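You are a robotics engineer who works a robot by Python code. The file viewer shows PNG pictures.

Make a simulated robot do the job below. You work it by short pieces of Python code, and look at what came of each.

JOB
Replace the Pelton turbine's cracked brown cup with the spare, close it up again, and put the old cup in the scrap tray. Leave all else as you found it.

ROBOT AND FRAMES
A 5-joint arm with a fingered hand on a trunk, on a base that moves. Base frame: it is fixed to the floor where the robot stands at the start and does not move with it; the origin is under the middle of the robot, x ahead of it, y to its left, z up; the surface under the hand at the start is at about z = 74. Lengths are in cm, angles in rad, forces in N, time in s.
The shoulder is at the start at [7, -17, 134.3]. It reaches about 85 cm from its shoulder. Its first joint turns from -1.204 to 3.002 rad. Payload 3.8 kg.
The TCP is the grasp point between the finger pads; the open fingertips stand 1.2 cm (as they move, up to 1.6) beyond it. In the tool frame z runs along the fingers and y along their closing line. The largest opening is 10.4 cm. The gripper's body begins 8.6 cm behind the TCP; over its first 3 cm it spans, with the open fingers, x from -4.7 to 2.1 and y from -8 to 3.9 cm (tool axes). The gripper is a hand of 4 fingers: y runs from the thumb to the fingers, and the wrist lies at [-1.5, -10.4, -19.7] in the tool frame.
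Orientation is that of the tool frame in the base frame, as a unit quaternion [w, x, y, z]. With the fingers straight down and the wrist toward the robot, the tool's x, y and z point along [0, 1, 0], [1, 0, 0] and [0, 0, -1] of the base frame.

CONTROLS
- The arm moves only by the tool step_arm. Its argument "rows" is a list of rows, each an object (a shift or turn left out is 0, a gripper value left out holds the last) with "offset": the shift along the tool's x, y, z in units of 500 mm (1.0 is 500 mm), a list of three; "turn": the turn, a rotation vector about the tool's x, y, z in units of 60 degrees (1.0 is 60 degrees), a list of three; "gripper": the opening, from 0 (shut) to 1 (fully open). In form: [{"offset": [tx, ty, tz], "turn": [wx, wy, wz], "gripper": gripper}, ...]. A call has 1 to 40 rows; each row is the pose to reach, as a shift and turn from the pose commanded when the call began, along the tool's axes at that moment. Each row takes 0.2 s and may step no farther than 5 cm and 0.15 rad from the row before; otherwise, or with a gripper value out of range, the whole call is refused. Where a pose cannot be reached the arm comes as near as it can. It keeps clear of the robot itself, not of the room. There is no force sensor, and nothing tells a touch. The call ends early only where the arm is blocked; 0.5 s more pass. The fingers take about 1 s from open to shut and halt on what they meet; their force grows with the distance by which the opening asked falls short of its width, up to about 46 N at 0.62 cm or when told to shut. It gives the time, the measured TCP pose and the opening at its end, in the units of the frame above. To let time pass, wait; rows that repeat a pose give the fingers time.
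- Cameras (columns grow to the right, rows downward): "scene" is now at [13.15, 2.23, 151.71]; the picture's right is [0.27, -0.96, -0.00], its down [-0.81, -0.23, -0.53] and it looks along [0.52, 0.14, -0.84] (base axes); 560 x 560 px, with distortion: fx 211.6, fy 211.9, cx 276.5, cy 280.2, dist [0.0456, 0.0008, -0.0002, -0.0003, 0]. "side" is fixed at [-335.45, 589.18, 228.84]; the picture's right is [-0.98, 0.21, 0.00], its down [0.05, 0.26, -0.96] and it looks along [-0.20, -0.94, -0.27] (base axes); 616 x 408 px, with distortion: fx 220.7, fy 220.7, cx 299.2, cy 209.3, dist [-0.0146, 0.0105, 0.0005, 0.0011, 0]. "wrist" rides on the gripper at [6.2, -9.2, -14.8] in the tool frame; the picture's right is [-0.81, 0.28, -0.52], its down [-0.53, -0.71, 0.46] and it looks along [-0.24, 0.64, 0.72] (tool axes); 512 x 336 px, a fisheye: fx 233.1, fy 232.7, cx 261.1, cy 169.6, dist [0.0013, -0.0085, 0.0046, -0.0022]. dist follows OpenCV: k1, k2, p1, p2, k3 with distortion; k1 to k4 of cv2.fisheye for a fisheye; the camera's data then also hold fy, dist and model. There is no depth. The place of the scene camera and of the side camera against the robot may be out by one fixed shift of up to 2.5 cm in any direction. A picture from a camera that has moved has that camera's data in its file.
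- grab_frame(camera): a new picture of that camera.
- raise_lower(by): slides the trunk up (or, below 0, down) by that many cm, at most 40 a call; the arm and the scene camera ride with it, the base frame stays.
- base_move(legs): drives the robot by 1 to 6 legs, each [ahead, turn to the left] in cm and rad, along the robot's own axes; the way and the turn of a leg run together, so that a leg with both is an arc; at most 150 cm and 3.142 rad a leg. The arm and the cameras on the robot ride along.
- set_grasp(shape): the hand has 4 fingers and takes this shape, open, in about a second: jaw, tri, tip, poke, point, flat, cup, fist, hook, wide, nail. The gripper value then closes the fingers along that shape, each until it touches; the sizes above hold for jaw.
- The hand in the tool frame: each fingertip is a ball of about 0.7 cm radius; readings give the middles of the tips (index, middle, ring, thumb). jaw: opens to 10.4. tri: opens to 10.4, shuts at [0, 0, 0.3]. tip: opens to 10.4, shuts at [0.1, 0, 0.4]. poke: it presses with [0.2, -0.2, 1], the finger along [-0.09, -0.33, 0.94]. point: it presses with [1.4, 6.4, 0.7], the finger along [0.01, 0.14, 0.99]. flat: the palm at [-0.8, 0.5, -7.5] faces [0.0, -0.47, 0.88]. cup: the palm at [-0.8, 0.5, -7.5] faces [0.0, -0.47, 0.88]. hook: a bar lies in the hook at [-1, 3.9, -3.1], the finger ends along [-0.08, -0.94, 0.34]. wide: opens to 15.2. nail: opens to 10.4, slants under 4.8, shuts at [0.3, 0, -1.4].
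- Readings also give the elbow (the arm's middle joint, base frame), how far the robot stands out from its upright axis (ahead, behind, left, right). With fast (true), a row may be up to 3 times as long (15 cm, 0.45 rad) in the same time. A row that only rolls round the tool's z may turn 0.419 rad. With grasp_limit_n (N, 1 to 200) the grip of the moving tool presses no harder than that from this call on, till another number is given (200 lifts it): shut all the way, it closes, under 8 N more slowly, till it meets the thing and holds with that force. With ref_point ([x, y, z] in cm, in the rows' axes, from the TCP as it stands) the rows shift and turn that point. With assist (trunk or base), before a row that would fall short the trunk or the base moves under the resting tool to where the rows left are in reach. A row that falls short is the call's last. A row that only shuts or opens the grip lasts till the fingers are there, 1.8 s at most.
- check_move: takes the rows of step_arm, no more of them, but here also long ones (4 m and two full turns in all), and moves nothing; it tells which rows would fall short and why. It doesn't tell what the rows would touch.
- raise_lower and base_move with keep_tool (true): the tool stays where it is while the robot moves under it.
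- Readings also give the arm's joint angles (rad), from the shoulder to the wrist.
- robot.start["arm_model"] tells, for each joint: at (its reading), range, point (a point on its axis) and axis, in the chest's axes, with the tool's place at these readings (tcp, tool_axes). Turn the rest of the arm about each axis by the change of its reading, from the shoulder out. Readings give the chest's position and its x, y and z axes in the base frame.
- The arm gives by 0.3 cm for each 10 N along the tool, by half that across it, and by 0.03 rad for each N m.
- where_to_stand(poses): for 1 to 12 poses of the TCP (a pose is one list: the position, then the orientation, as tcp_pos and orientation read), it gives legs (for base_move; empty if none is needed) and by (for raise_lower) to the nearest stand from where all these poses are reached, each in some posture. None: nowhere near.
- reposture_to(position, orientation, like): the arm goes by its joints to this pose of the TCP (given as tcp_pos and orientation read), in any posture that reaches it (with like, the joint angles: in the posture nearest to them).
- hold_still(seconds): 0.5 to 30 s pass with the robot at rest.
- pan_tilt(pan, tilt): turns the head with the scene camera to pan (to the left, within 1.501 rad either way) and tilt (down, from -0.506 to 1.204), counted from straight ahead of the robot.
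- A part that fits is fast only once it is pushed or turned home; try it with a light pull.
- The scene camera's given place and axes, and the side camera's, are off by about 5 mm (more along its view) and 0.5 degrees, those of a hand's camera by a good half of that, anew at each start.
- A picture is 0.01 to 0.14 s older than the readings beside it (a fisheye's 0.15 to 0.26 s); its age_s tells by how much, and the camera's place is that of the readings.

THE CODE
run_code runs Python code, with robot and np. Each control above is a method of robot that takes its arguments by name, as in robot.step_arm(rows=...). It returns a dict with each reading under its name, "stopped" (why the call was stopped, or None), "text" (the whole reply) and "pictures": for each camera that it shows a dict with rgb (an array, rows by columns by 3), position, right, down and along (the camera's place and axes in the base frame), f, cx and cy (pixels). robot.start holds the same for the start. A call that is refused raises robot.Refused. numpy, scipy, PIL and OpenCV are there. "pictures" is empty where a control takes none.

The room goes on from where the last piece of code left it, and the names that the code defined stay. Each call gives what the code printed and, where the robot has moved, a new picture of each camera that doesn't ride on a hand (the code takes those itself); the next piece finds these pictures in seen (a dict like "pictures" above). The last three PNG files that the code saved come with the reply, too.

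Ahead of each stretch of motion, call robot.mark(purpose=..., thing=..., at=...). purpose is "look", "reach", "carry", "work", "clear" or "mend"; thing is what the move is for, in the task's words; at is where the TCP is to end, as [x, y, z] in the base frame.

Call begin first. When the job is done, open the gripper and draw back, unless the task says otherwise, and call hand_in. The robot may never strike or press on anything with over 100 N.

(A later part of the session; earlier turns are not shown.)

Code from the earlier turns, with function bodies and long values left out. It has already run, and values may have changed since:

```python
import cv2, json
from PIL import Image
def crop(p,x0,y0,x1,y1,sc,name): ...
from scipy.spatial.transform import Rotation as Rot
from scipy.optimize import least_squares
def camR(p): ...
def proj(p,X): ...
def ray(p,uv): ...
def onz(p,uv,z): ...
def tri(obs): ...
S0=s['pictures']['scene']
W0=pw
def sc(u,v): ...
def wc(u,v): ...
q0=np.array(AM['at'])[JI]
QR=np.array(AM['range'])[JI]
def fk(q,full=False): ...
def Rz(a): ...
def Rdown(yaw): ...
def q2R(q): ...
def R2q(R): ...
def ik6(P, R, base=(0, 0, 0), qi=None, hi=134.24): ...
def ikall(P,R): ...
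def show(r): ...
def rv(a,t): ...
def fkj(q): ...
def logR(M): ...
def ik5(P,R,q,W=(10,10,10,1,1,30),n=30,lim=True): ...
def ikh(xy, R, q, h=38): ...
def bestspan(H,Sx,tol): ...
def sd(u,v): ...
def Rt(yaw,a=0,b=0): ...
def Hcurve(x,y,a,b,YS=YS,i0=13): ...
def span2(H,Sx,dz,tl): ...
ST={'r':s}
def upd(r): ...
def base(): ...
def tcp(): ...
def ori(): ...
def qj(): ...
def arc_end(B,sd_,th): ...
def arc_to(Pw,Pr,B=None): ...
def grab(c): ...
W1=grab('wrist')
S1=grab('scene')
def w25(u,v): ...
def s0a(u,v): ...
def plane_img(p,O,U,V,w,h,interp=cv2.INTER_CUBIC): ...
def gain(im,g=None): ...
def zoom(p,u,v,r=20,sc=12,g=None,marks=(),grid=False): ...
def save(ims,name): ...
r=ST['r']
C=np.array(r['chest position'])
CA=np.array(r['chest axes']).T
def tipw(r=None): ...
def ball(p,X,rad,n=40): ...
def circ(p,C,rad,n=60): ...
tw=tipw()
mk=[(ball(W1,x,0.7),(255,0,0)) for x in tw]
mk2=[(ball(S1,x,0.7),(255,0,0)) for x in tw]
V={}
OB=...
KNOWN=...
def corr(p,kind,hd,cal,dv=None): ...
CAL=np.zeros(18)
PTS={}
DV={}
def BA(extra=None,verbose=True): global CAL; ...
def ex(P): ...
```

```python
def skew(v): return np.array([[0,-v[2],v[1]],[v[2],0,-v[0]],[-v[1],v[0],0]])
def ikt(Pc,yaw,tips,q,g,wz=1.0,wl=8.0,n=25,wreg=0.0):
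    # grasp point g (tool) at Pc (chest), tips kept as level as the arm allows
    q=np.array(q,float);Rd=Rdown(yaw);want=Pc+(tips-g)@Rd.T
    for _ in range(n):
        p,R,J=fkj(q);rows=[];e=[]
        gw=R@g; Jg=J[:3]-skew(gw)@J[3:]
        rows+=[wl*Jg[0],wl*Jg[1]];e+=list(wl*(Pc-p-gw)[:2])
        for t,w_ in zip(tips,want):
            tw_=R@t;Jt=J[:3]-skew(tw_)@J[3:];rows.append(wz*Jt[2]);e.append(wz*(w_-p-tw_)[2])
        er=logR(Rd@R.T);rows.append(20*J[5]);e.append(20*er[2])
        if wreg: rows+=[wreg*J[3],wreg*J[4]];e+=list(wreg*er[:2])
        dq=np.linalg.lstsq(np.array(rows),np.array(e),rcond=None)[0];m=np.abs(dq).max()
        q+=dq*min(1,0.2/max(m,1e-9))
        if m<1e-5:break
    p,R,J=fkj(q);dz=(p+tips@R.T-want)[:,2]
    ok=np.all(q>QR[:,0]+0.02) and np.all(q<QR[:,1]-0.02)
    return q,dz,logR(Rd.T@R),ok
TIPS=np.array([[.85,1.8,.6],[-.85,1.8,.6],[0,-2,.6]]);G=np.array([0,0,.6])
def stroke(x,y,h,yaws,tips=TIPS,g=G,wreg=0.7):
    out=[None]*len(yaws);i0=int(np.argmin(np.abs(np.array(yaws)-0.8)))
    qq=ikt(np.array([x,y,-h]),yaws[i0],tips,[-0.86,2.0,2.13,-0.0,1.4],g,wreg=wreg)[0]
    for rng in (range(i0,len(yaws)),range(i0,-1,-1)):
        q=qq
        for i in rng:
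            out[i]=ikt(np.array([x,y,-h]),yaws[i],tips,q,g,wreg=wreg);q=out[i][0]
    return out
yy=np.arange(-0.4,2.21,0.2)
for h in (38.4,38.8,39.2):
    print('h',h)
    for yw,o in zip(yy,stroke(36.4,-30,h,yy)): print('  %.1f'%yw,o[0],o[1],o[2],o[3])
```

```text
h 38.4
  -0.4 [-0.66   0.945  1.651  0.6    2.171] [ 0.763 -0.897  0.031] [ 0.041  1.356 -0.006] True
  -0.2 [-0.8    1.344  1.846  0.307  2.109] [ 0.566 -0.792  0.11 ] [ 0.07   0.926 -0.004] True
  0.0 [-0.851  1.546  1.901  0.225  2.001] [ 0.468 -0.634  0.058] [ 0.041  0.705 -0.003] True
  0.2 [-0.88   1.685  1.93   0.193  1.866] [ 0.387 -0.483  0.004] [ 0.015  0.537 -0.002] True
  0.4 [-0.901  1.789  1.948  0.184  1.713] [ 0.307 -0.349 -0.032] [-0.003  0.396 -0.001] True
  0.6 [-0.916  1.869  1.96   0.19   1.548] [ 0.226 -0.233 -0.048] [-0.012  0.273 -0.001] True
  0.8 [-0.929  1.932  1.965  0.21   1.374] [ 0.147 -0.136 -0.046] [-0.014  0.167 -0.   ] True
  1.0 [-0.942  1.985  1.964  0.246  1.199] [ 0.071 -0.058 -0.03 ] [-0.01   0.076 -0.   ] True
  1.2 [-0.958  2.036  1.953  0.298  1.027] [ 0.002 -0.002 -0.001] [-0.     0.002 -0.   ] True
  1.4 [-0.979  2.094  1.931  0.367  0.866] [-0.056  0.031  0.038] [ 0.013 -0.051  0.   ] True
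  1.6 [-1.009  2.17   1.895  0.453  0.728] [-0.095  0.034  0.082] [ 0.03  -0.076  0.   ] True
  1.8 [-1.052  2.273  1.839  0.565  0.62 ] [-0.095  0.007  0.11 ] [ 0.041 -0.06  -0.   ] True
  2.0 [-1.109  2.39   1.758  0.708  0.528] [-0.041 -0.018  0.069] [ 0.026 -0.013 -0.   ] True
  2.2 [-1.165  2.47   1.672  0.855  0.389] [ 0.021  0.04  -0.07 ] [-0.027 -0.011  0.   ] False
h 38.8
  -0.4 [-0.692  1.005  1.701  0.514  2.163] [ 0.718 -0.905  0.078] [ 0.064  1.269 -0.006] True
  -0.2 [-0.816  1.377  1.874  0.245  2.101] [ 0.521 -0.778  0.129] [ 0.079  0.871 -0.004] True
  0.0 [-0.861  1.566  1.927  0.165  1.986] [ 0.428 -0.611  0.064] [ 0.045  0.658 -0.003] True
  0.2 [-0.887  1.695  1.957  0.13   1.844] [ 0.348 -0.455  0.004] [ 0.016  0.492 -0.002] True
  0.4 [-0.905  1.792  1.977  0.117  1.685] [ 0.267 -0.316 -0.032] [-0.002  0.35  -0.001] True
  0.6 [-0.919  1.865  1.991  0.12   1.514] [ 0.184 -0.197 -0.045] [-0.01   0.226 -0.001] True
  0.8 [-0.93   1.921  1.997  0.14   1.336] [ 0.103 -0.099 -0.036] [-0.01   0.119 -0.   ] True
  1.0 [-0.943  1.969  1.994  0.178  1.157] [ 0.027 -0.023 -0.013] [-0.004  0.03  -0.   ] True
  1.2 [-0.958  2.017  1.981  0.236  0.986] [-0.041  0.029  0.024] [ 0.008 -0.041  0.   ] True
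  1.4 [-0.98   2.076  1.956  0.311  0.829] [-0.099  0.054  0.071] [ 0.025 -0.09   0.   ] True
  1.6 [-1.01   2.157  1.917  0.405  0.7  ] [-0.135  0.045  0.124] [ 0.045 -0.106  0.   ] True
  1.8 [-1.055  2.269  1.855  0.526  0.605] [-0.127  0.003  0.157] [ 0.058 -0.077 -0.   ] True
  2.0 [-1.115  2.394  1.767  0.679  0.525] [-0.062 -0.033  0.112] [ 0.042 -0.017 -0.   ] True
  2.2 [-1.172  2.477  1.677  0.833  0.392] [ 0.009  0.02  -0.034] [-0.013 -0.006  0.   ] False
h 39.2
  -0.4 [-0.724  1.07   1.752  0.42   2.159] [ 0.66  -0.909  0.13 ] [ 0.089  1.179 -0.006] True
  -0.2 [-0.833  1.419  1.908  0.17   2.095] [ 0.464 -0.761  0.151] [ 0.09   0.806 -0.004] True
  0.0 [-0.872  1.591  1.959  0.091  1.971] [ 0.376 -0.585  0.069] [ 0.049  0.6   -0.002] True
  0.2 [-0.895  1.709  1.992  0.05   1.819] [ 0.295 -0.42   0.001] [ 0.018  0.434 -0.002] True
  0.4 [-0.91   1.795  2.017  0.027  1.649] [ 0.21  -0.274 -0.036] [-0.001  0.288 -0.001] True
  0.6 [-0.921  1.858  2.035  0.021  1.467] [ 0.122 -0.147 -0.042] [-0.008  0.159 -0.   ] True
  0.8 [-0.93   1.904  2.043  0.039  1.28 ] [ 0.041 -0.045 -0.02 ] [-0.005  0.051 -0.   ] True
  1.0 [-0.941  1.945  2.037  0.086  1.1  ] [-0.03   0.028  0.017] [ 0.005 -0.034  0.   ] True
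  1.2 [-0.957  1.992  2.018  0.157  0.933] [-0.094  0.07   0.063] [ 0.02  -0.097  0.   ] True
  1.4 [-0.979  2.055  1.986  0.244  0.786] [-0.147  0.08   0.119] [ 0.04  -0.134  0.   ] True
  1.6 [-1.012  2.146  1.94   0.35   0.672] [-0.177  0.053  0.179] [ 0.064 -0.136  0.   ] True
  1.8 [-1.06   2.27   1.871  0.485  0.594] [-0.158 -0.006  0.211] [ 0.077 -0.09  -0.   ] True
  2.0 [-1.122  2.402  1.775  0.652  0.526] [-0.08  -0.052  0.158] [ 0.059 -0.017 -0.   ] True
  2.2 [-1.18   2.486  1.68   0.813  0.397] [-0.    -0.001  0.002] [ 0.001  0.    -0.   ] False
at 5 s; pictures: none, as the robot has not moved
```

```python
ST['q']=q0.copy(); ST['g']=1.0; ST['hist']=[]; LOG=[]
def note_pose(reset=False):
    r=ST['r']; p,R,_=fkj(ST['q']); M=ori()@R.T; hd=np.arctan2(M[1,0]-M[0,1],M[0,0]+M[1,1])
    CA=np.array(r['chest axes']); hd2=np.arctan2(CA[0,1],CA[0,0])
    if reset: ST['hist']=[]
    ST['hist'].append((hd,hd2,r['robot x, y, heading'][2]))
    LOG.append((ST['q'].copy(),qj(),tcp(),ori(),np.array(r['chest position']),hd2,r['gripper_width'],r['shape'],np.array(r['fingertips'])))
def heading(): return float(np.mean([h[1] for h in ST['hist']]+[h[2] for h in ST['hist']]))
def chest():
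    return tcp()-Rz(heading())@fkj(ST['q'])[0]
def w2c(P): return Rz(-heading())@(np.array(P,float)-chest())
def c2w(P): return Rz(heading())@np.array(P,float)+chest()
def mkrows(qs,gs):
    p0,r0,_=fkj(ST['q']);rows=[]
    for q,g in zip(qs,gs):
        p,r,_=fkj(q)
        rows.append({'offset':[float(v) for v in r0.T@(p-p0)/50],'turn':[float(v) for v in Rot.from_matrix(r0.T@r).as_rotvec()/(np.pi/3)],'gripper':float(np.clip(g,0,1))})
    return rows
def resample(path,dl=3.0,da=0.13,nmin=1):
    # path: list of joint vectors from the present one; even steps within the row limits
    path=[np.array(q) for q in path];fine=[path[0]]
    for a,b in zip(path[:-1],path[1:]):
        n=max(2,int(np.abs(b-a).max()/0.02)); fine+=[a+(b-a)*k/n for k in range(1,n+1)]
    F=[fkj(q)[:2] for q in fine]
    c=np.r_[0,np.cumsum([max(np.linalg.norm(b[0]-a[0])/dl,np.linalg.norm(logR(b[1]@a[1].T))/da,1e-9) for a,b in zip(F[:-1],F[1:])])]
    n=max(nmin,int(np.ceil(c[-1])));fine=np.array(fine)
    return [np.array([np.interp(c[-1]*k/n,c,fine[:,j]) for j in range(5)]) for k in range(1,n+1)]
def status(tag=''):
    r=ST['r'];p,R,_=fkj(ST['q'])
    print(tag,'t',r['clock'],'tcp',tcp(),'w',r['gripper_width'],'dq',qj()-ST['q'],'drot',logR(ori()@(Rz(heading())@R).T),'chest',chest(),r['chest position'])
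def run(qs,gs,quiet=False,check=True,**kw):
    rows=mkrows(qs,gs)
    if check:
        c=robot.check_move(rows=rows)
        if c.get('would fall short') and not str(c['would fall short']).startswith('no'): raise Exception(c['text'])
    r=upd(robot.step_arm(rows=rows,**kw)); ST['g']=gs[-1]
    if r['stopped']:
        print(r['text']); ST['q']=qj(); note_pose(); raise Exception('stopped')
    ST['q']=np.array(qs[-1]); note_pose()
    if not quiet: status()
    return r
def goq(path,g=None,dl=3.0,da=0.13,nmin=1,**kw):
    if np.ndim(path)==1: path=[path]
    qs=resample([ST['q']]+list(path),dl,da,nmin); g=ST['g'] if g is None else g
    gs=[ST['g']+(g-ST['g'])*(k+1)/len(qs) for k in range(len(qs))]
    return run(qs,gs,**kw)
def grip(g,**kw): return run([ST['q']],[g],check=False,**kw)
def lift(by,quiet=False):
    r=upd(robot.raise_lower(by=float(by)));note_pose()
    if not quiet: status('lift')
    return r
def mark(p,t,at): robot.mark(purpose=p,thing=t,at=[round(float(v),1) for v in at])
note_pose(True);status()
FL=PTS['FL'].copy();pc=w2c(FL);print(pc)
yy=np.arange(0.5,2.06,0.05);sk=stroke(pc[0],pc[1],39.0,yy)
qs=resample([ST['q']]+[o[0] for o in sk]);print(len(qs),robot.check_move(rows=mkrows(qs,[1]*len(qs)))['text'])
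mark('reach','far left thumb nut of the cover',c2w(fkj(sk[0][0])[0]))
r=upd(robot.set_grasp(shape='tri'));print(r['fingertips'])
goq(sk[0][0],g=0.55);print(ST['r']['fingertips'])
def snap(name,kind='w'):
    p=grab('wrist' if kind=='w' else 'scene');V[name]=(p,kind,heading());return p
def cv(name): return corr(*V[name],CAL,DV.get(name))
W2=snap('W2');crop(W2,0,0,512,336,2.5,'a.png')
```

```text
t 4.8 tcp [54.61 23.35 99.52] w 10.36 dq [ 0.     0.002  0.001 -0.     0.002] drot [-0.002  0.001  0.002] chest [  8.362   4.771 134.29 ] [8.4, 4.69, 134.26]
[ 36.405 -30.215 -43.416]
18 every row is in reach
fingertips at the last pose, as now bent (base frame): [[47.3, 19.6, 95.4], [47.4, 21.3, 95.3], [47.5, 23.0, 95.7], [59.1, 19.4, 95.9]]
[[0.91, 5.83, 0.31], [-0.92, 5.91, 0.4], [-2.45, -0.74, -5.07], [0.02, -5.84, 0.23]]
 t 7.2 tcp [53.34 19.74 95.81] w 5.62 dq [-0.    -0.004 -0.     0.003 -0.001] drot [0.002 0.004 0.003] chest [  8.322   4.717 134.259] [8.43, 4.66, 134.22]
[[0.79, 3.65, 0.43], [-0.94, 3.45, 0.28], [-2.55, -0.7, -5.46], [0.09, -3.43, 0.22]]
at 7 s; pictures: scene, side, a.png
```

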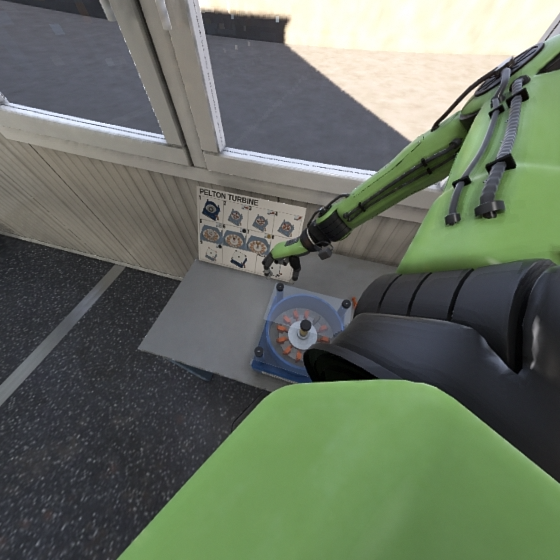

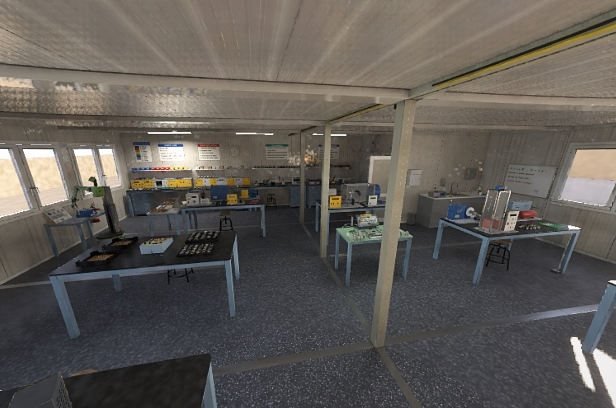

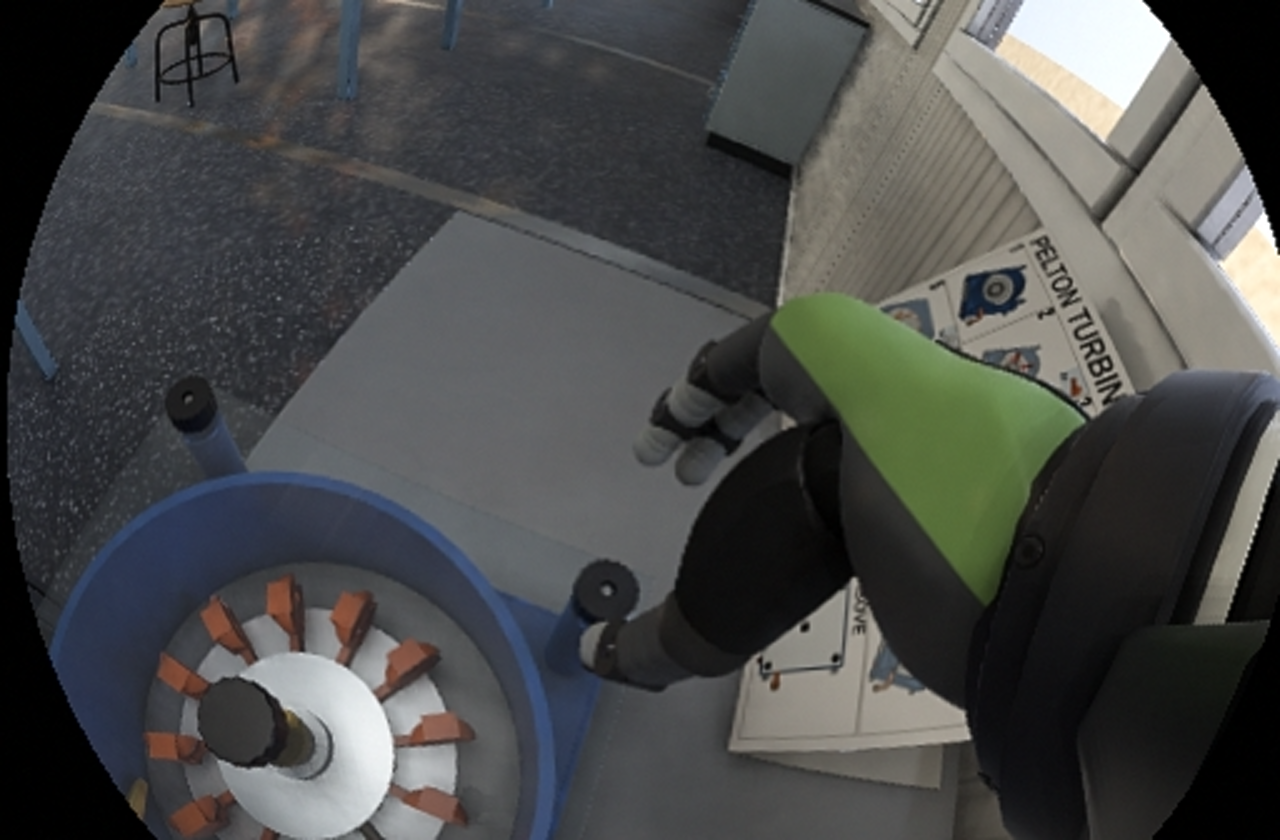

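```python
from scipy.ndimage import map_coordinates,gaussian_filter
from scipy.spatial import ConvexHull
def sil(p,C,rad,h,n=72):
    P=np.vstack([circ(p,C,rad,120),circ(p,np.array(C)-[0,0,h],rad,120)]) if h>0 else circ(p,C,rad,120)
    P=P[ConvexHull(P).vertices];P=np.vstack([P,P[:1]])
    c=np.r_[0,np.cumsum(np.linalg.norm(np.diff(P,axis=0),axis=1))];t=np.linspace(0,c[-1],n,endpoint=False)
    Q=np.c_[np.interp(t,c,P[:,0]),np.interp(t,c,P[:,1])];T=np.roll(Q,-1,0)-np.roll(Q,1,0);N=np.c_[T[:,1],-T[:,0]];N/=np.linalg.norm(N,axis=1)[:,None]
    if ((Q-Q.mean(0))*N).sum()<0:N=-N
    return Q,N
def edges(p,Q,N,rng=3.0,sign=1,chan=None):
    im=p['rgb'].astype(float); t=np.arange(-rng-1,rng+1.01,0.25)
    P=Q[:,None,:]+t[None,:,None]*N[:,None,:]
    pr=np.stack([map_coordinates(im[...,k],[P[...,1],P[...,0]],order=1,mode='nearest') for k in range(3)],-1)
    d=pr[:,4:]-pr[:,:-4];tt=t[2:-2]
    if chan is not None: sc_=d@np.array(chan,float)
    else: sc_=np.linalg.norm(d,axis=-1)*(np.sign(d.sum(-1))*sign if sign else 1)
    i=np.clip(sc_.argmax(1),1,len(tt)-2);k=np.arange(len(i));a,b,c=sc_[k,i-1],sc_[k,i],sc_[k,i+1]
    off=tt[i]+np.clip(0.25*0.5*(a-c)/np.where(np.abs(a-2*b+c)<1e-9,-1,a-2*b+c),-.25,.25)
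    return off,b
def fitsil(p,C,rad,h,rng=3.0,sign=1,scale=True,thr=10,chan=None,sel=None):
    Q,N=sil(p,C,rad,h);sh=np.zeros(3)
    for it in range(3):
        Q2=Q+sh[:2]+sh[2]*N;off,st=edges(p,Q2,N,rng if it==0 else 1.5,sign,chan);m=st>thr
        if sel is not None: m&=sel(Q2)
        A=np.c_[N,np.ones(len(N))*(1 if scale else 0)][m]
        r=least_squares(lambda x:np.r_[A@x-off[m],0.01*x[2]],np.zeros(3),loss='cauchy',f_scale=0.35);sh+=r.x
    E=(Q2+off[:,None]*N)[m]
    return proj(p,C)[0]+sh[:2],sh,E,int((np.abs(r.fun)<0.5).sum())
def addobs(name,view,uv,sg=0.3):
    OB[:]=[o for o in OB if not(o[0]==name and o[1]==view)];OB.append((name,view,tuple(uv),sg))
ims=[]
for n,v,rad,h in [('FL','W2',1.3,1.4),('NL','W2',1.3,1.4),('FL','W1',1.3,1.4),('FR','W0',1.3,1.4)]:
    p=cv(v);uv,sh,E,k=fitsil(p,PTS[n],rad,h);print(n,v,uv,sh,k)
    ims.append(zoom(p,*uv,20,8,marks=[(sil(p,PTS[n],rad,h)[0],(255,0,0)),(E,(0,255,0)),(uv,(255,255,0))]))
save(ims,'a.png')
save(zoom(W2,110,285,50,10),'b.png')
```

```text
FL W2 [242.953 235.012] [-2.029 -1.222 -0.403] 53
NL W2 [ 74.216 157.535] [-3.486 -2.837 -0.722] 53
FL W1 [212.532 271.367] [ 0.243  0.199 -0.555] 54
FR W0 [98.435 57.039] [ 0.197 -0.578 -0.487] 64
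at 7 s; pictures: a.png, b.png
```

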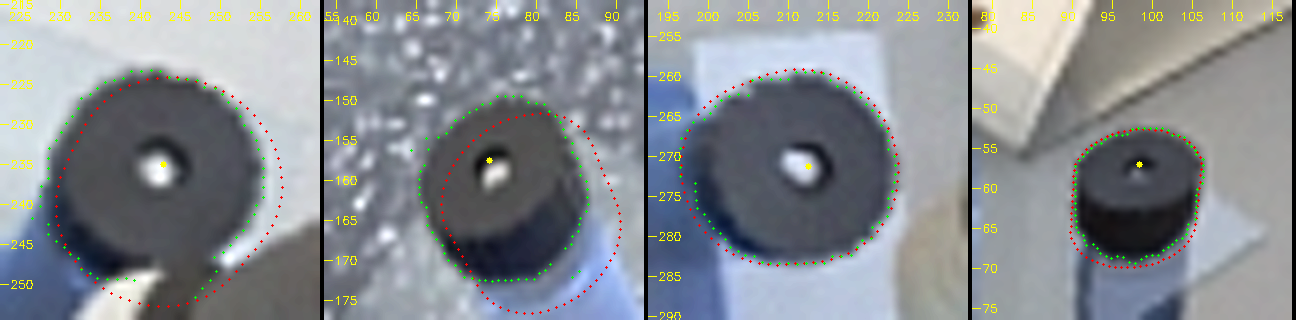

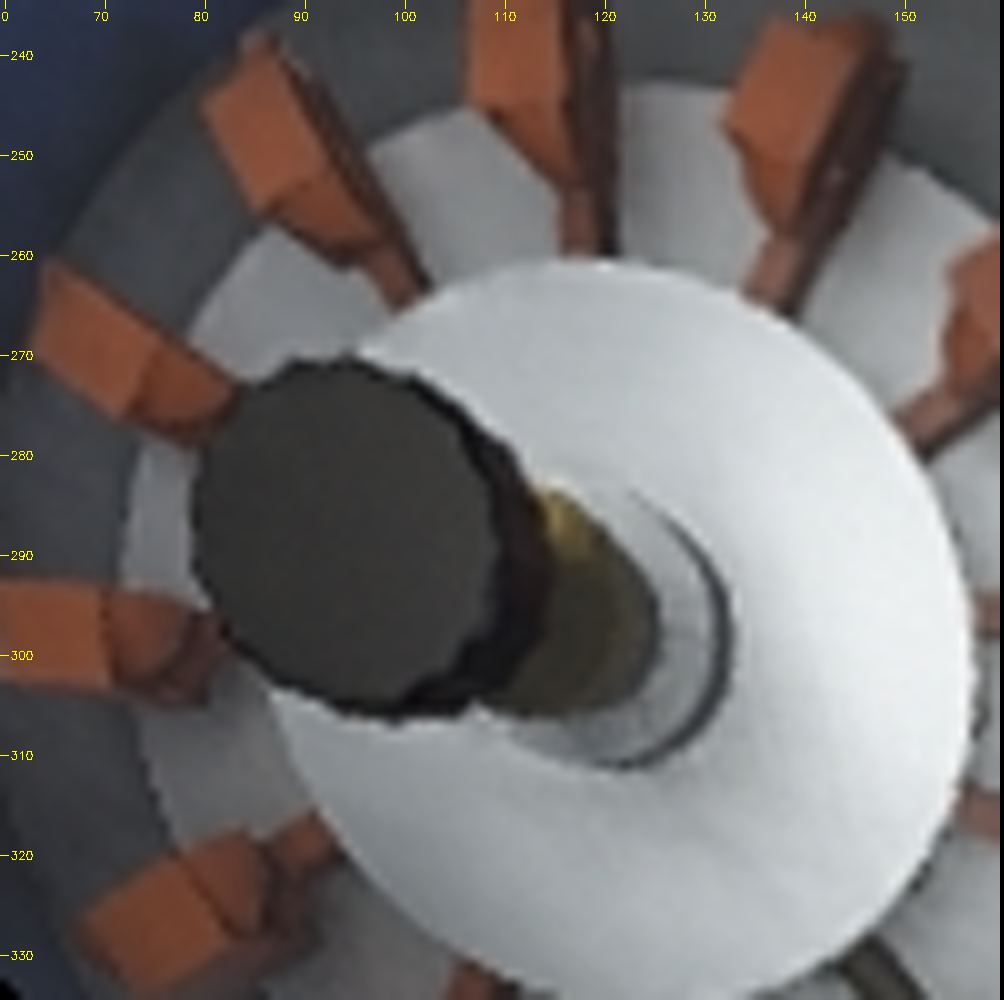

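```python
for n,v,uv in [('FL','W2',(242.7,235.3)),('NL','W2',(74.4,158.3)),('knob','W2',(94.0,287.3)),('tNL','W2',w25(458,211)),('cTL','W2',w25(1040,226))]: addobs(n,v,uv,0.4 if n[0] in 'FNk' else 0.8)
BA(ex)
tw2=tipw();p=cv('W2')
mk=[(ball(p,x,0.7),(255,0,0)) for x in tw2[[0,1,3]]]
S2=snap('S2','s');ps=cv('S2')
save([zoom(p,270,178,25,10,marks=mk),zoom(p,245,255,25,10,marks=mk),zoom(ps,282,272,25,10,marks=[(ball(ps,x,0.7),(255,0,0)) for x in tw2[[0,1,3]]])],'a.png')
ims=[]
for n,v in [('FL','W2'),('NL','W2'),('FL','W1'),('FR','W0')]:
    p=cv(v);uv=proj(p,PTS[n])[0]
    ims.append(zoom(p,*uv,20,8,marks=[(circ(p,PTS[n],1.25),(255,0,0)),(circ(p,PTS[n]-[0,0,1.3],1.25),(0,255,0)),(uv,(255,255,0))]))
save(ims,'b.png')
```

```text
cal [ 0.     0.001 -0.001  0.007 -0.137 -0.25   0.     0.003 -0.006 -0.049  0.08   0.313  0.108  0.11  -1.294 -0.226  0.4   -1.294] 
sd [0.003 0.003 0.002 0.11  0.116 0.131 0.005 0.005 0.004 0.383 0.388 0.669 0.305 0.283 1.082 0.585 0.545 1.082] cost 16.737863096732283
FL [53.11  19.665 91.114] [0.105 0.089 0.153]
FR [52.798 -1.213 91.108] [0.136 0.108 0.154]
NL [32.114 19.964 91.122] [0.119 0.104 0.154]
NR [31.814 -0.923 91.115] [0.15  0.114 0.156]
cBL [66.584 60.458 74.041] [0.303 0.379 0.262]
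cBR [66.156 18.199 74.048] [0.266 0.232 0.252]
cTL [ 81.112  59.784 100.037] [0.536 0.599 0.347]
knob [42.468  9.338 91.702] [0.106 0.089 0.202]
pipe [35.026 -6.985 74.317] [0.194 0.232 0.645]
tNL [26.309 62.164 74.033] [0.228 0.353 0.271]
[]
at 7 s; pictures: a.png, b.png
```

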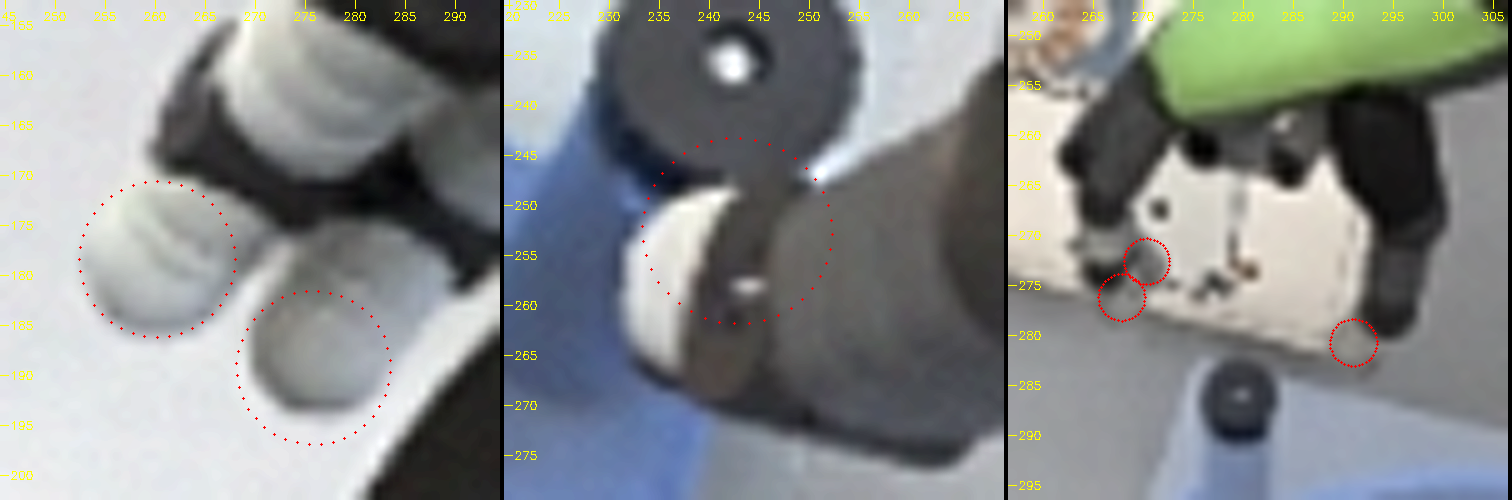

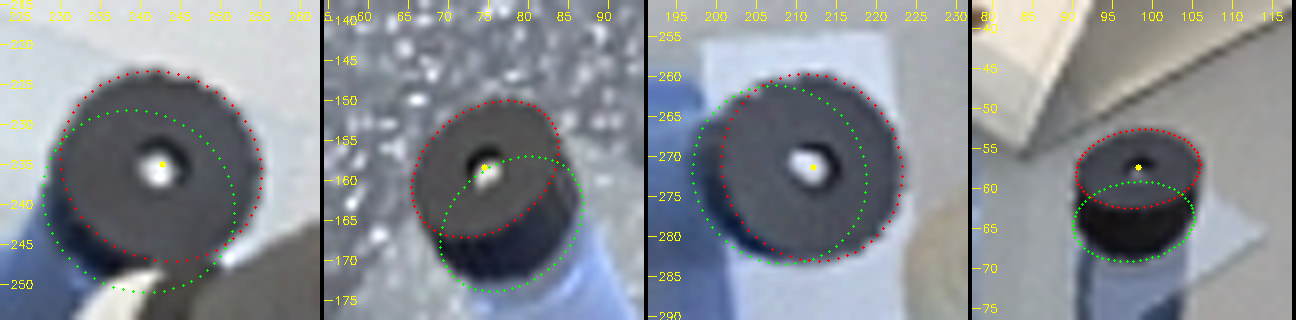

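```python
print(robot.check_move(rows=[{'offset':[0,0,0]}])['text']); print(tw2)
W2b=grab('wrist');p=corr(W2b,'w',0,CAL,DV['W2'])
mk=[(ball(p,x,0.7),(255,0,0)) for x in tw2[[0,1,3]]]
save([zoom(p,270,178,25,10,marks=mk),zoom(p,245,255,25,10,marks=mk),zoom(ps,290,262,40,7,marks=[(ball(ps,x,0.7),(255,0,0)) for x in tw2]+[(proj(ps,tcp()+ori()@[6.2,-9.2,-14.8]),(0,255,0)),(proj(ps,tcp()+ori()@[-1.5,-10.4,-19.7]),(0,255,255))])],'a.png')
print(S2['position'],S1['position'])
```

```text
every row is in reach
fingertips at the last pose, as now bent (base frame): [[52.7, 23.4, 95.7], [54.3, 23.3, 95.3], [57.2, 18.9, 100.4], [53.1, 16.5, 95.5]]
[[ 52.653  23.432  95.644]
 [ 54.346  23.147  95.316]
 [ 57.234  18.796 100.365]
 [ 53.016  16.324  95.592]]
[ 19.28  11.12 151.72] [ 19.24  11.16 151.76]
at 7 s; pictures: scene, side, a.png
```

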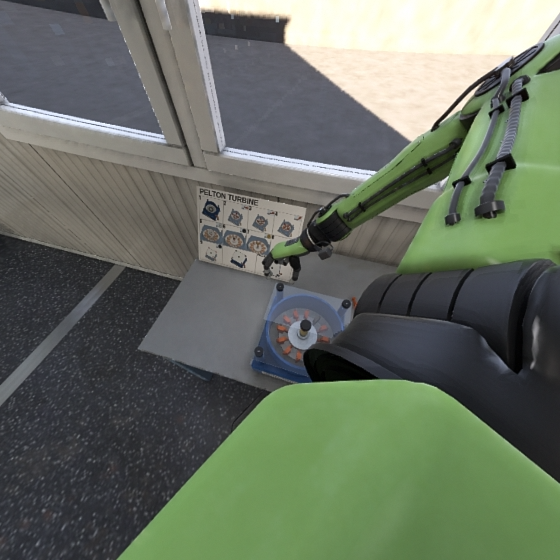

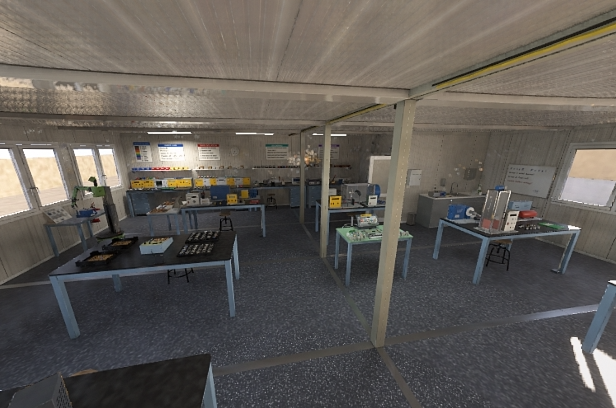

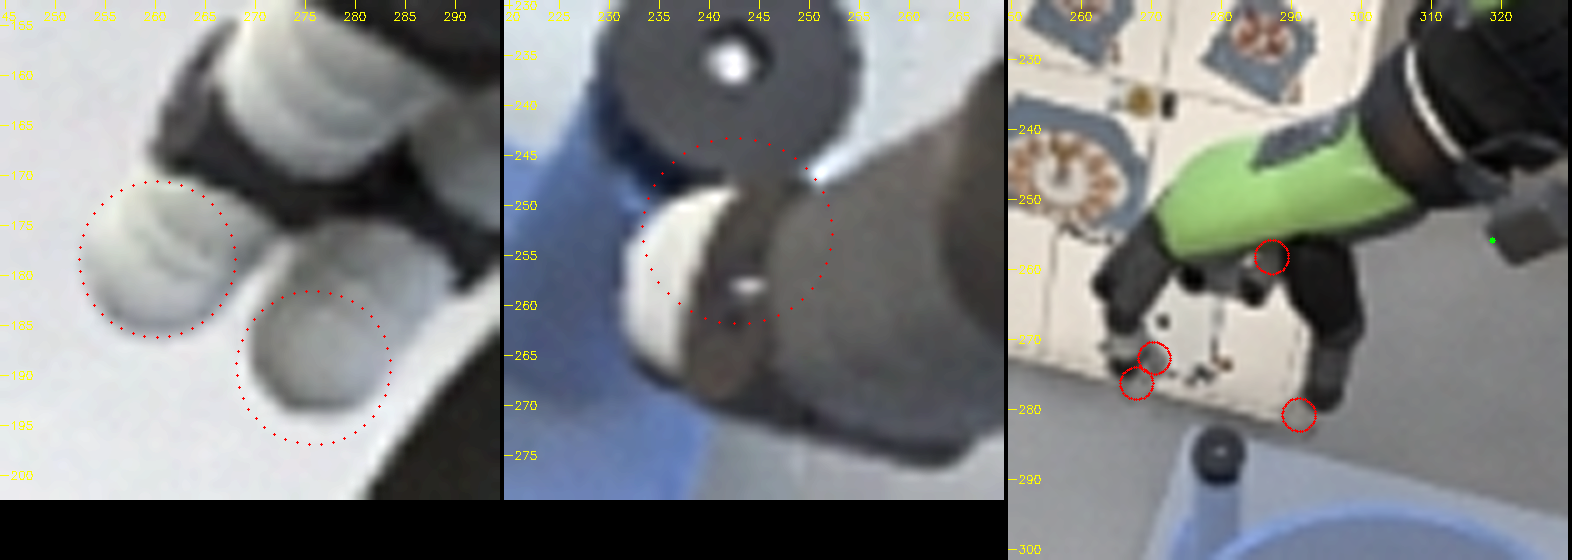

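```python
KNOWN[:]=[k for k in KNOWN if k[0]!='W1']
BA(ex)
TIPS=np.array([[.85,1.75,.35],[-.85,1.75,.35],[0,-1.95,.35]]);G=np.array([0,0,.35])
FL=PTS['FL'].copy();pc=w2c(FL);HH=38.9
yy=np.arange(0.5,2.06,0.05);sk=stroke(pc[0],pc[1],HH,yy,TIPS,G)
for y_,o in list(zip(yy,sk))[::3]: print(round(y_,2),o[1],o[2],o[3])
zb=FL[2]-0.38
mark('reach','far left thumb nut of the cover',[FL[0],FL[1],zb+.35])
goq(sk[0][0],g=0.42)
lift(zb+HH-chest()[2])
print(ST['r']['fingertips'],tipw())
W3=snap('W3');p=cv('W3');uv=proj(p,FL)[0]
mk=[(ball(p,x,0.7),(255,0,0)) for x in tipw()[[0,1,3]]]+[(circ(p,FL,1.25),(0,255,0))]
save([zoom(p,*uv,45,10,marks=mk)],'a.png');crop(W3,0,0,512,336,2,'b.png')
```

```text
cal [ 0.     0.002  0.001  0.04   0.014 -0.206  0.     0.005 -0.005 -0.048  0.078  0.329  0.104  0.101 -1.337 -0.187  0.4   -1.337] 
sd [0.003 0.003 0.003 0.144 0.167 0.15  0.005 0.005 0.004 0.383 0.388 0.672 0.306 0.284 1.095 0.587 0.547 1.095] cost 15.678115576299984
FL [53.18  19.556 91.023] [0.133 0.12  0.184]
FR [52.821 -1.306 91.017] [0.148 0.126 0.185]
NL [32.191 19.908 91.03 ] [0.138 0.114 0.186]
NR [31.845 -0.964 91.025] [0.155 0.118 0.187]
cBL [66.684 60.278 74.021] [0.338 0.42  0.263]
cBR [66.173 18.062 74.027] [0.286 0.255 0.254]
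cTL [81.265 59.643 99.923] [0.551 0.605 0.371]
knob [42.524  9.266 91.589] [0.123 0.103 0.228]
pipe [35.018 -7.054 74.208] [0.199 0.237 0.648]
tNL [26.458 62.06  74.011] [0.255 0.376 0.273]
[]
0.5 [ 0.219 -0.246 -0.044] [-0.008  0.277 -0.001] True
0.65 [ 0.157 -0.162 -0.046] [-0.012  0.189 -0.001] True
0.8 [ 0.097 -0.091 -0.037] [-0.011  0.111 -0.   ] True
0.95 [ 0.039 -0.033 -0.018] [-0.006  0.043 -0.   ] True
1.1 [-0.015  0.011  0.008] [ 0.003 -0.015  0.   ] True
1.25 [-0.063  0.04   0.041] [ 0.014 -0.061  0.   ] True
1.4 [-0.104  0.052  0.081] [ 0.029 -0.092  0.   ] True
1.55 [-0.131  0.044  0.122] [ 0.045 -0.103  0.   ] True
1.7 [-0.135  0.017  0.154] [ 0.058 -0.09   0.   ] True
1.85 [-0.109 -0.018  0.156] [ 0.059 -0.053 -0.   ] True
2.0 [-0.054 -0.036  0.106] [ 0.041 -0.011 -0.   ] True
 t 7.8 tcp [53.32 19.52 95.68] w 4.35 dq [-0.002 -0.005 -0.004  0.005 -0.002] drot [0.    0.002 0.001] chest [  8.366   4.687 134.271] [8.44, 4.64, 134.31]
lift t 8.9 tcp [53.27 19.68 91.01] w 4.38 dq [-0.     0.    -0.002  0.007  0.002] drot [0.001 0.002 0.003] chest [  8.316   4.847 129.601] [8.42, 4.63, 129.44]
[[0.92, 2.9, 0.38], [-0.89, 2.9, 0.44], [-2.55, -0.7, -5.46], [-0.04, -3.08, 0.29]] [[52.432 22.628 90.924]
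 [54.154 22.544 90.368]
 [57.182 18.736 95.549]
 [53.069 16.609 90.693]]
at 9 s; pictures: scene, side, a.png, b.png
```

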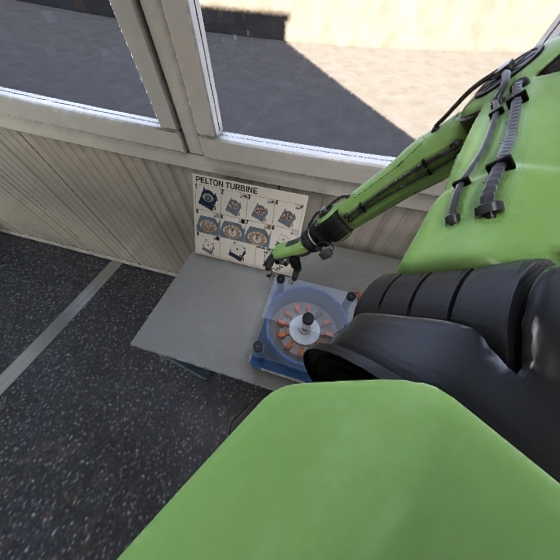

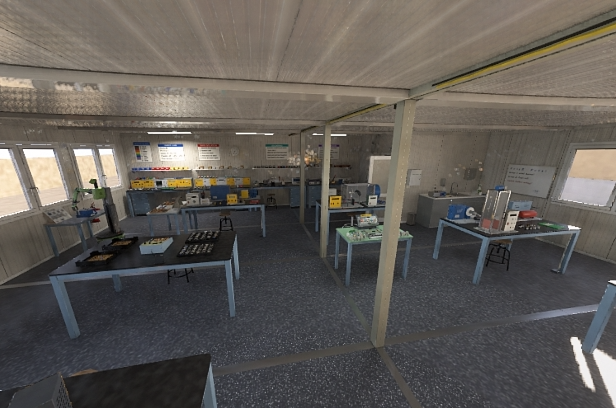

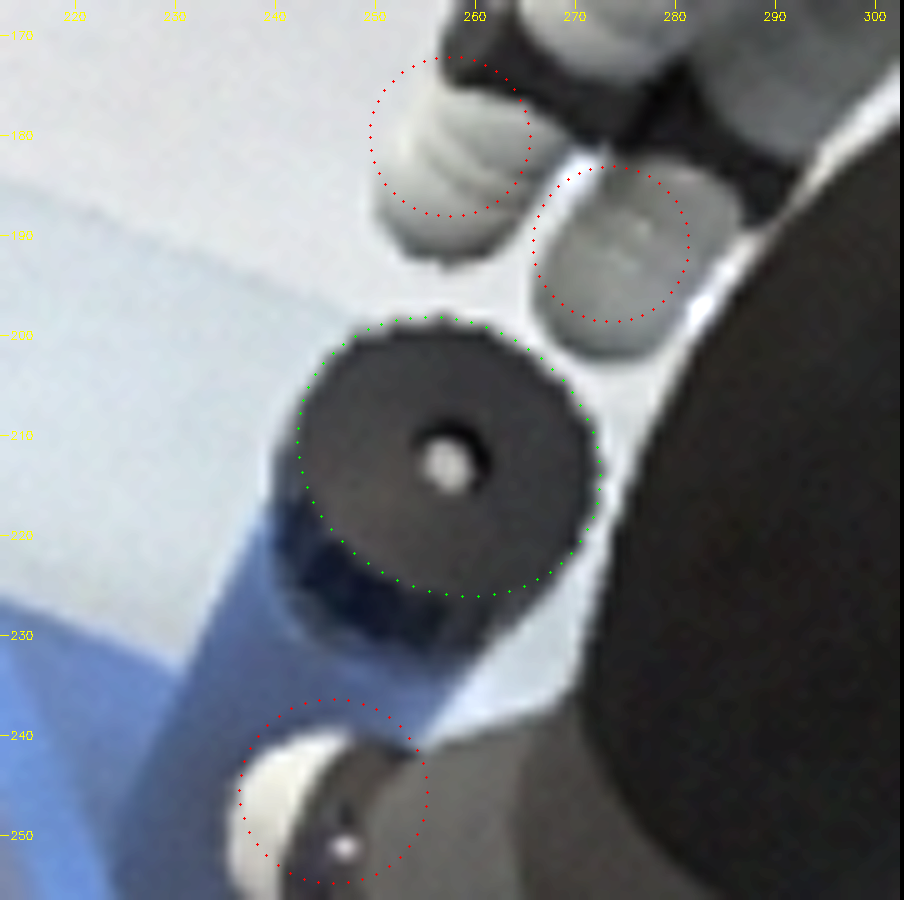

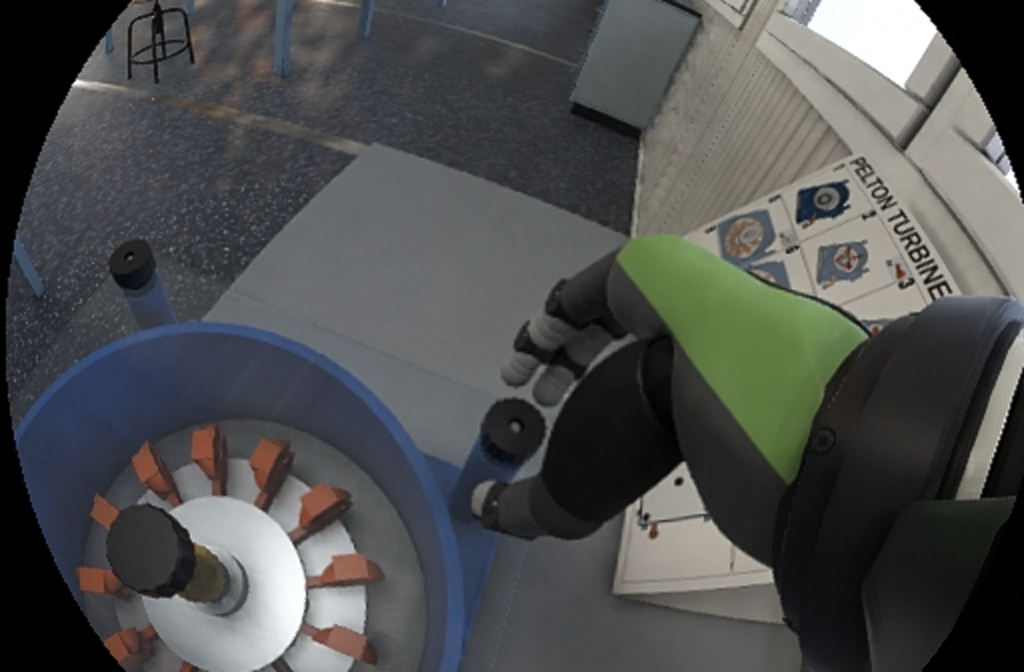

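```python
addobs('FL','W3',(257.5,212.2));uv,sh,E,k=fitsil(cv('W3'),PTS['NL'],1.25,1.3);addobs('NL','W3',uv,.4)
mark('work','far left thumb nut of the cover',tcp())
grip(0.0,grasp_limit_n=20);print(ST['r']['fingertips'])
W4=snap('W4');T4=(tcp(),ori())
goq([o[0] for o in sk[1:]],da=0.14);print(ST['r']['fingertips'])
W5=snap('W5')
ims=[]
for v in('W4','W5'):
    p=cv(v);ims.append(zoom(p,257,212,35,9,g=2.5,marks=[(circ(p,FL,1.25),(0,255,0))]))
save(ims,'a.png');crop(W5,0,0,512,336,2,'b.png')
```

```text
t 10.8 tcp [53.29 19.68 90.98] w 2.31 dq [ 0.002 -0.005 -0.002  0.007 -0.002] drot [0.003 0.002 0.003] chest [  8.336   4.847 129.571] [8.46, 4.65, 129.44]
[[0.92, 1.74, 0.39], [-0.83, 2.42, 0.34], [-2.54, -0.76, -5.99], [0.02, -1.55, 0.19]]
 t 13.8 tcp [53.35 19.86 90.99] w 1.95 dq [ 0.002  0.002 -0.003  0.005 -0.004] drot [0.002 0.001 0.009] chest [  8.502   5.02  129.521] [8.49, 4.74, 129.48]
[[0.92, 1.74, 0.39], [-0.9, 1.73, 0.15], [-2.59, -0.37, -6.55], [-0.11, -1.46, 0.22]]
at 14 s; pictures: scene, side, a.png, b.png
```

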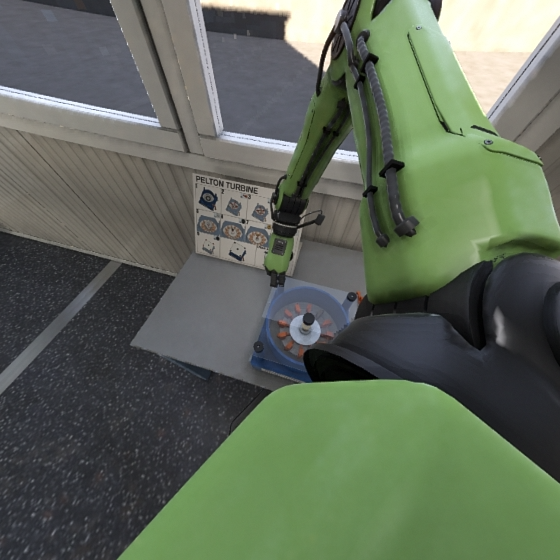

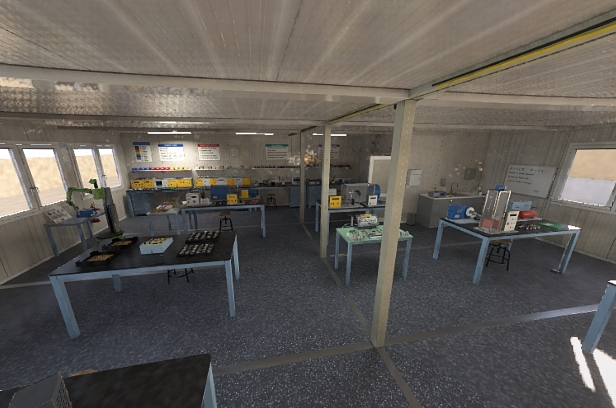

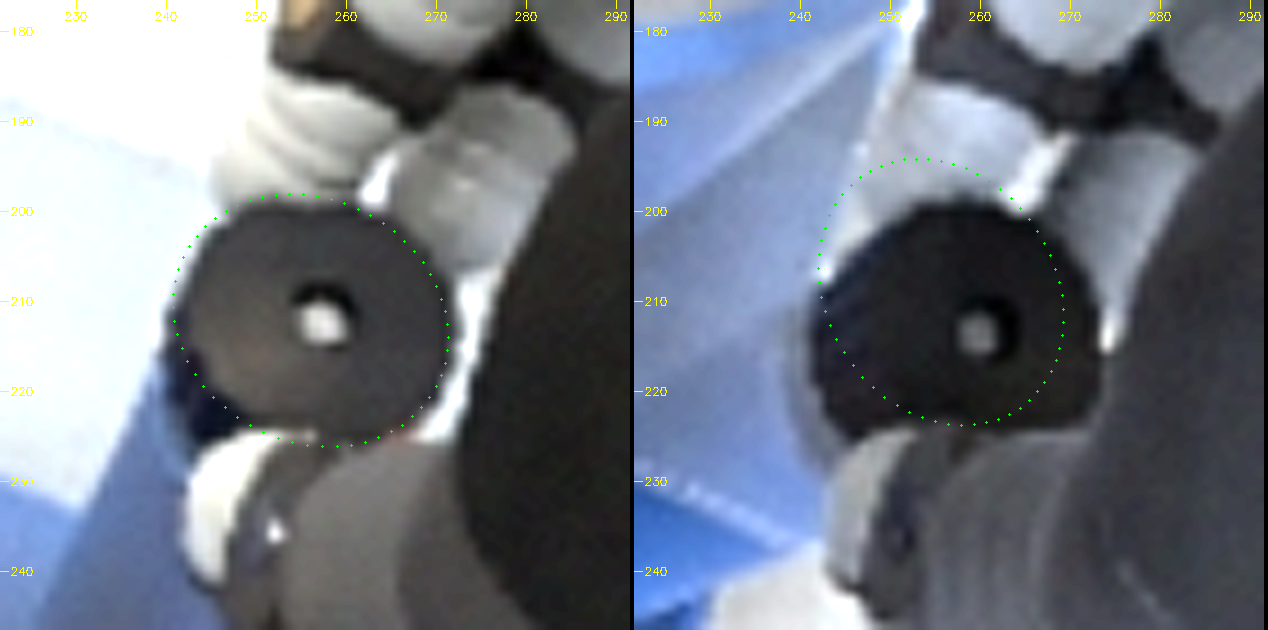

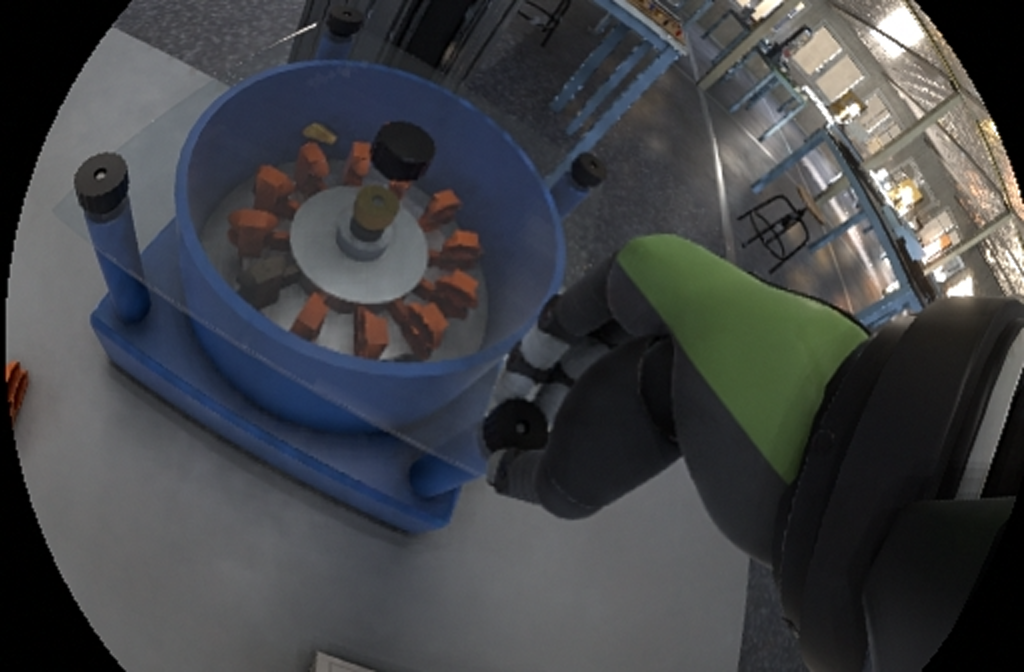

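```python
ims=[];p=cv('W5')
for n,rad,h in [('FR',1.25,1.3),('NR',1.25,1.3),('NL',1.25,1.3),('knob',1.6,1.8)]:
    uv,sh,E,k=fitsil(p,PTS[n],rad,h,rng=5);print(n,uv,sh,k)
    ims.append(zoom(p,*uv,22,8,marks=[(sil(p,PTS[n],rad,h)[0],(255,0,0)),(E,(0,255,0)),(uv,(255,255,0))]))
save(ims,'a.png')
save(zoom(W5,175,115,70,8),'b.png')
```

```text
FR [49.493 85.658] [-0.521  2.48   0.123] 57
NR [173.338   6.495] [ 0.561 -0.114  0.114] 39
NL [296.165  81.993] [1.656 1.189 0.035] 44
knob [203.57   68.791] [ 3.342 -0.342 -1.194] 47
at 14 s; pictures: a.png, b.png
```

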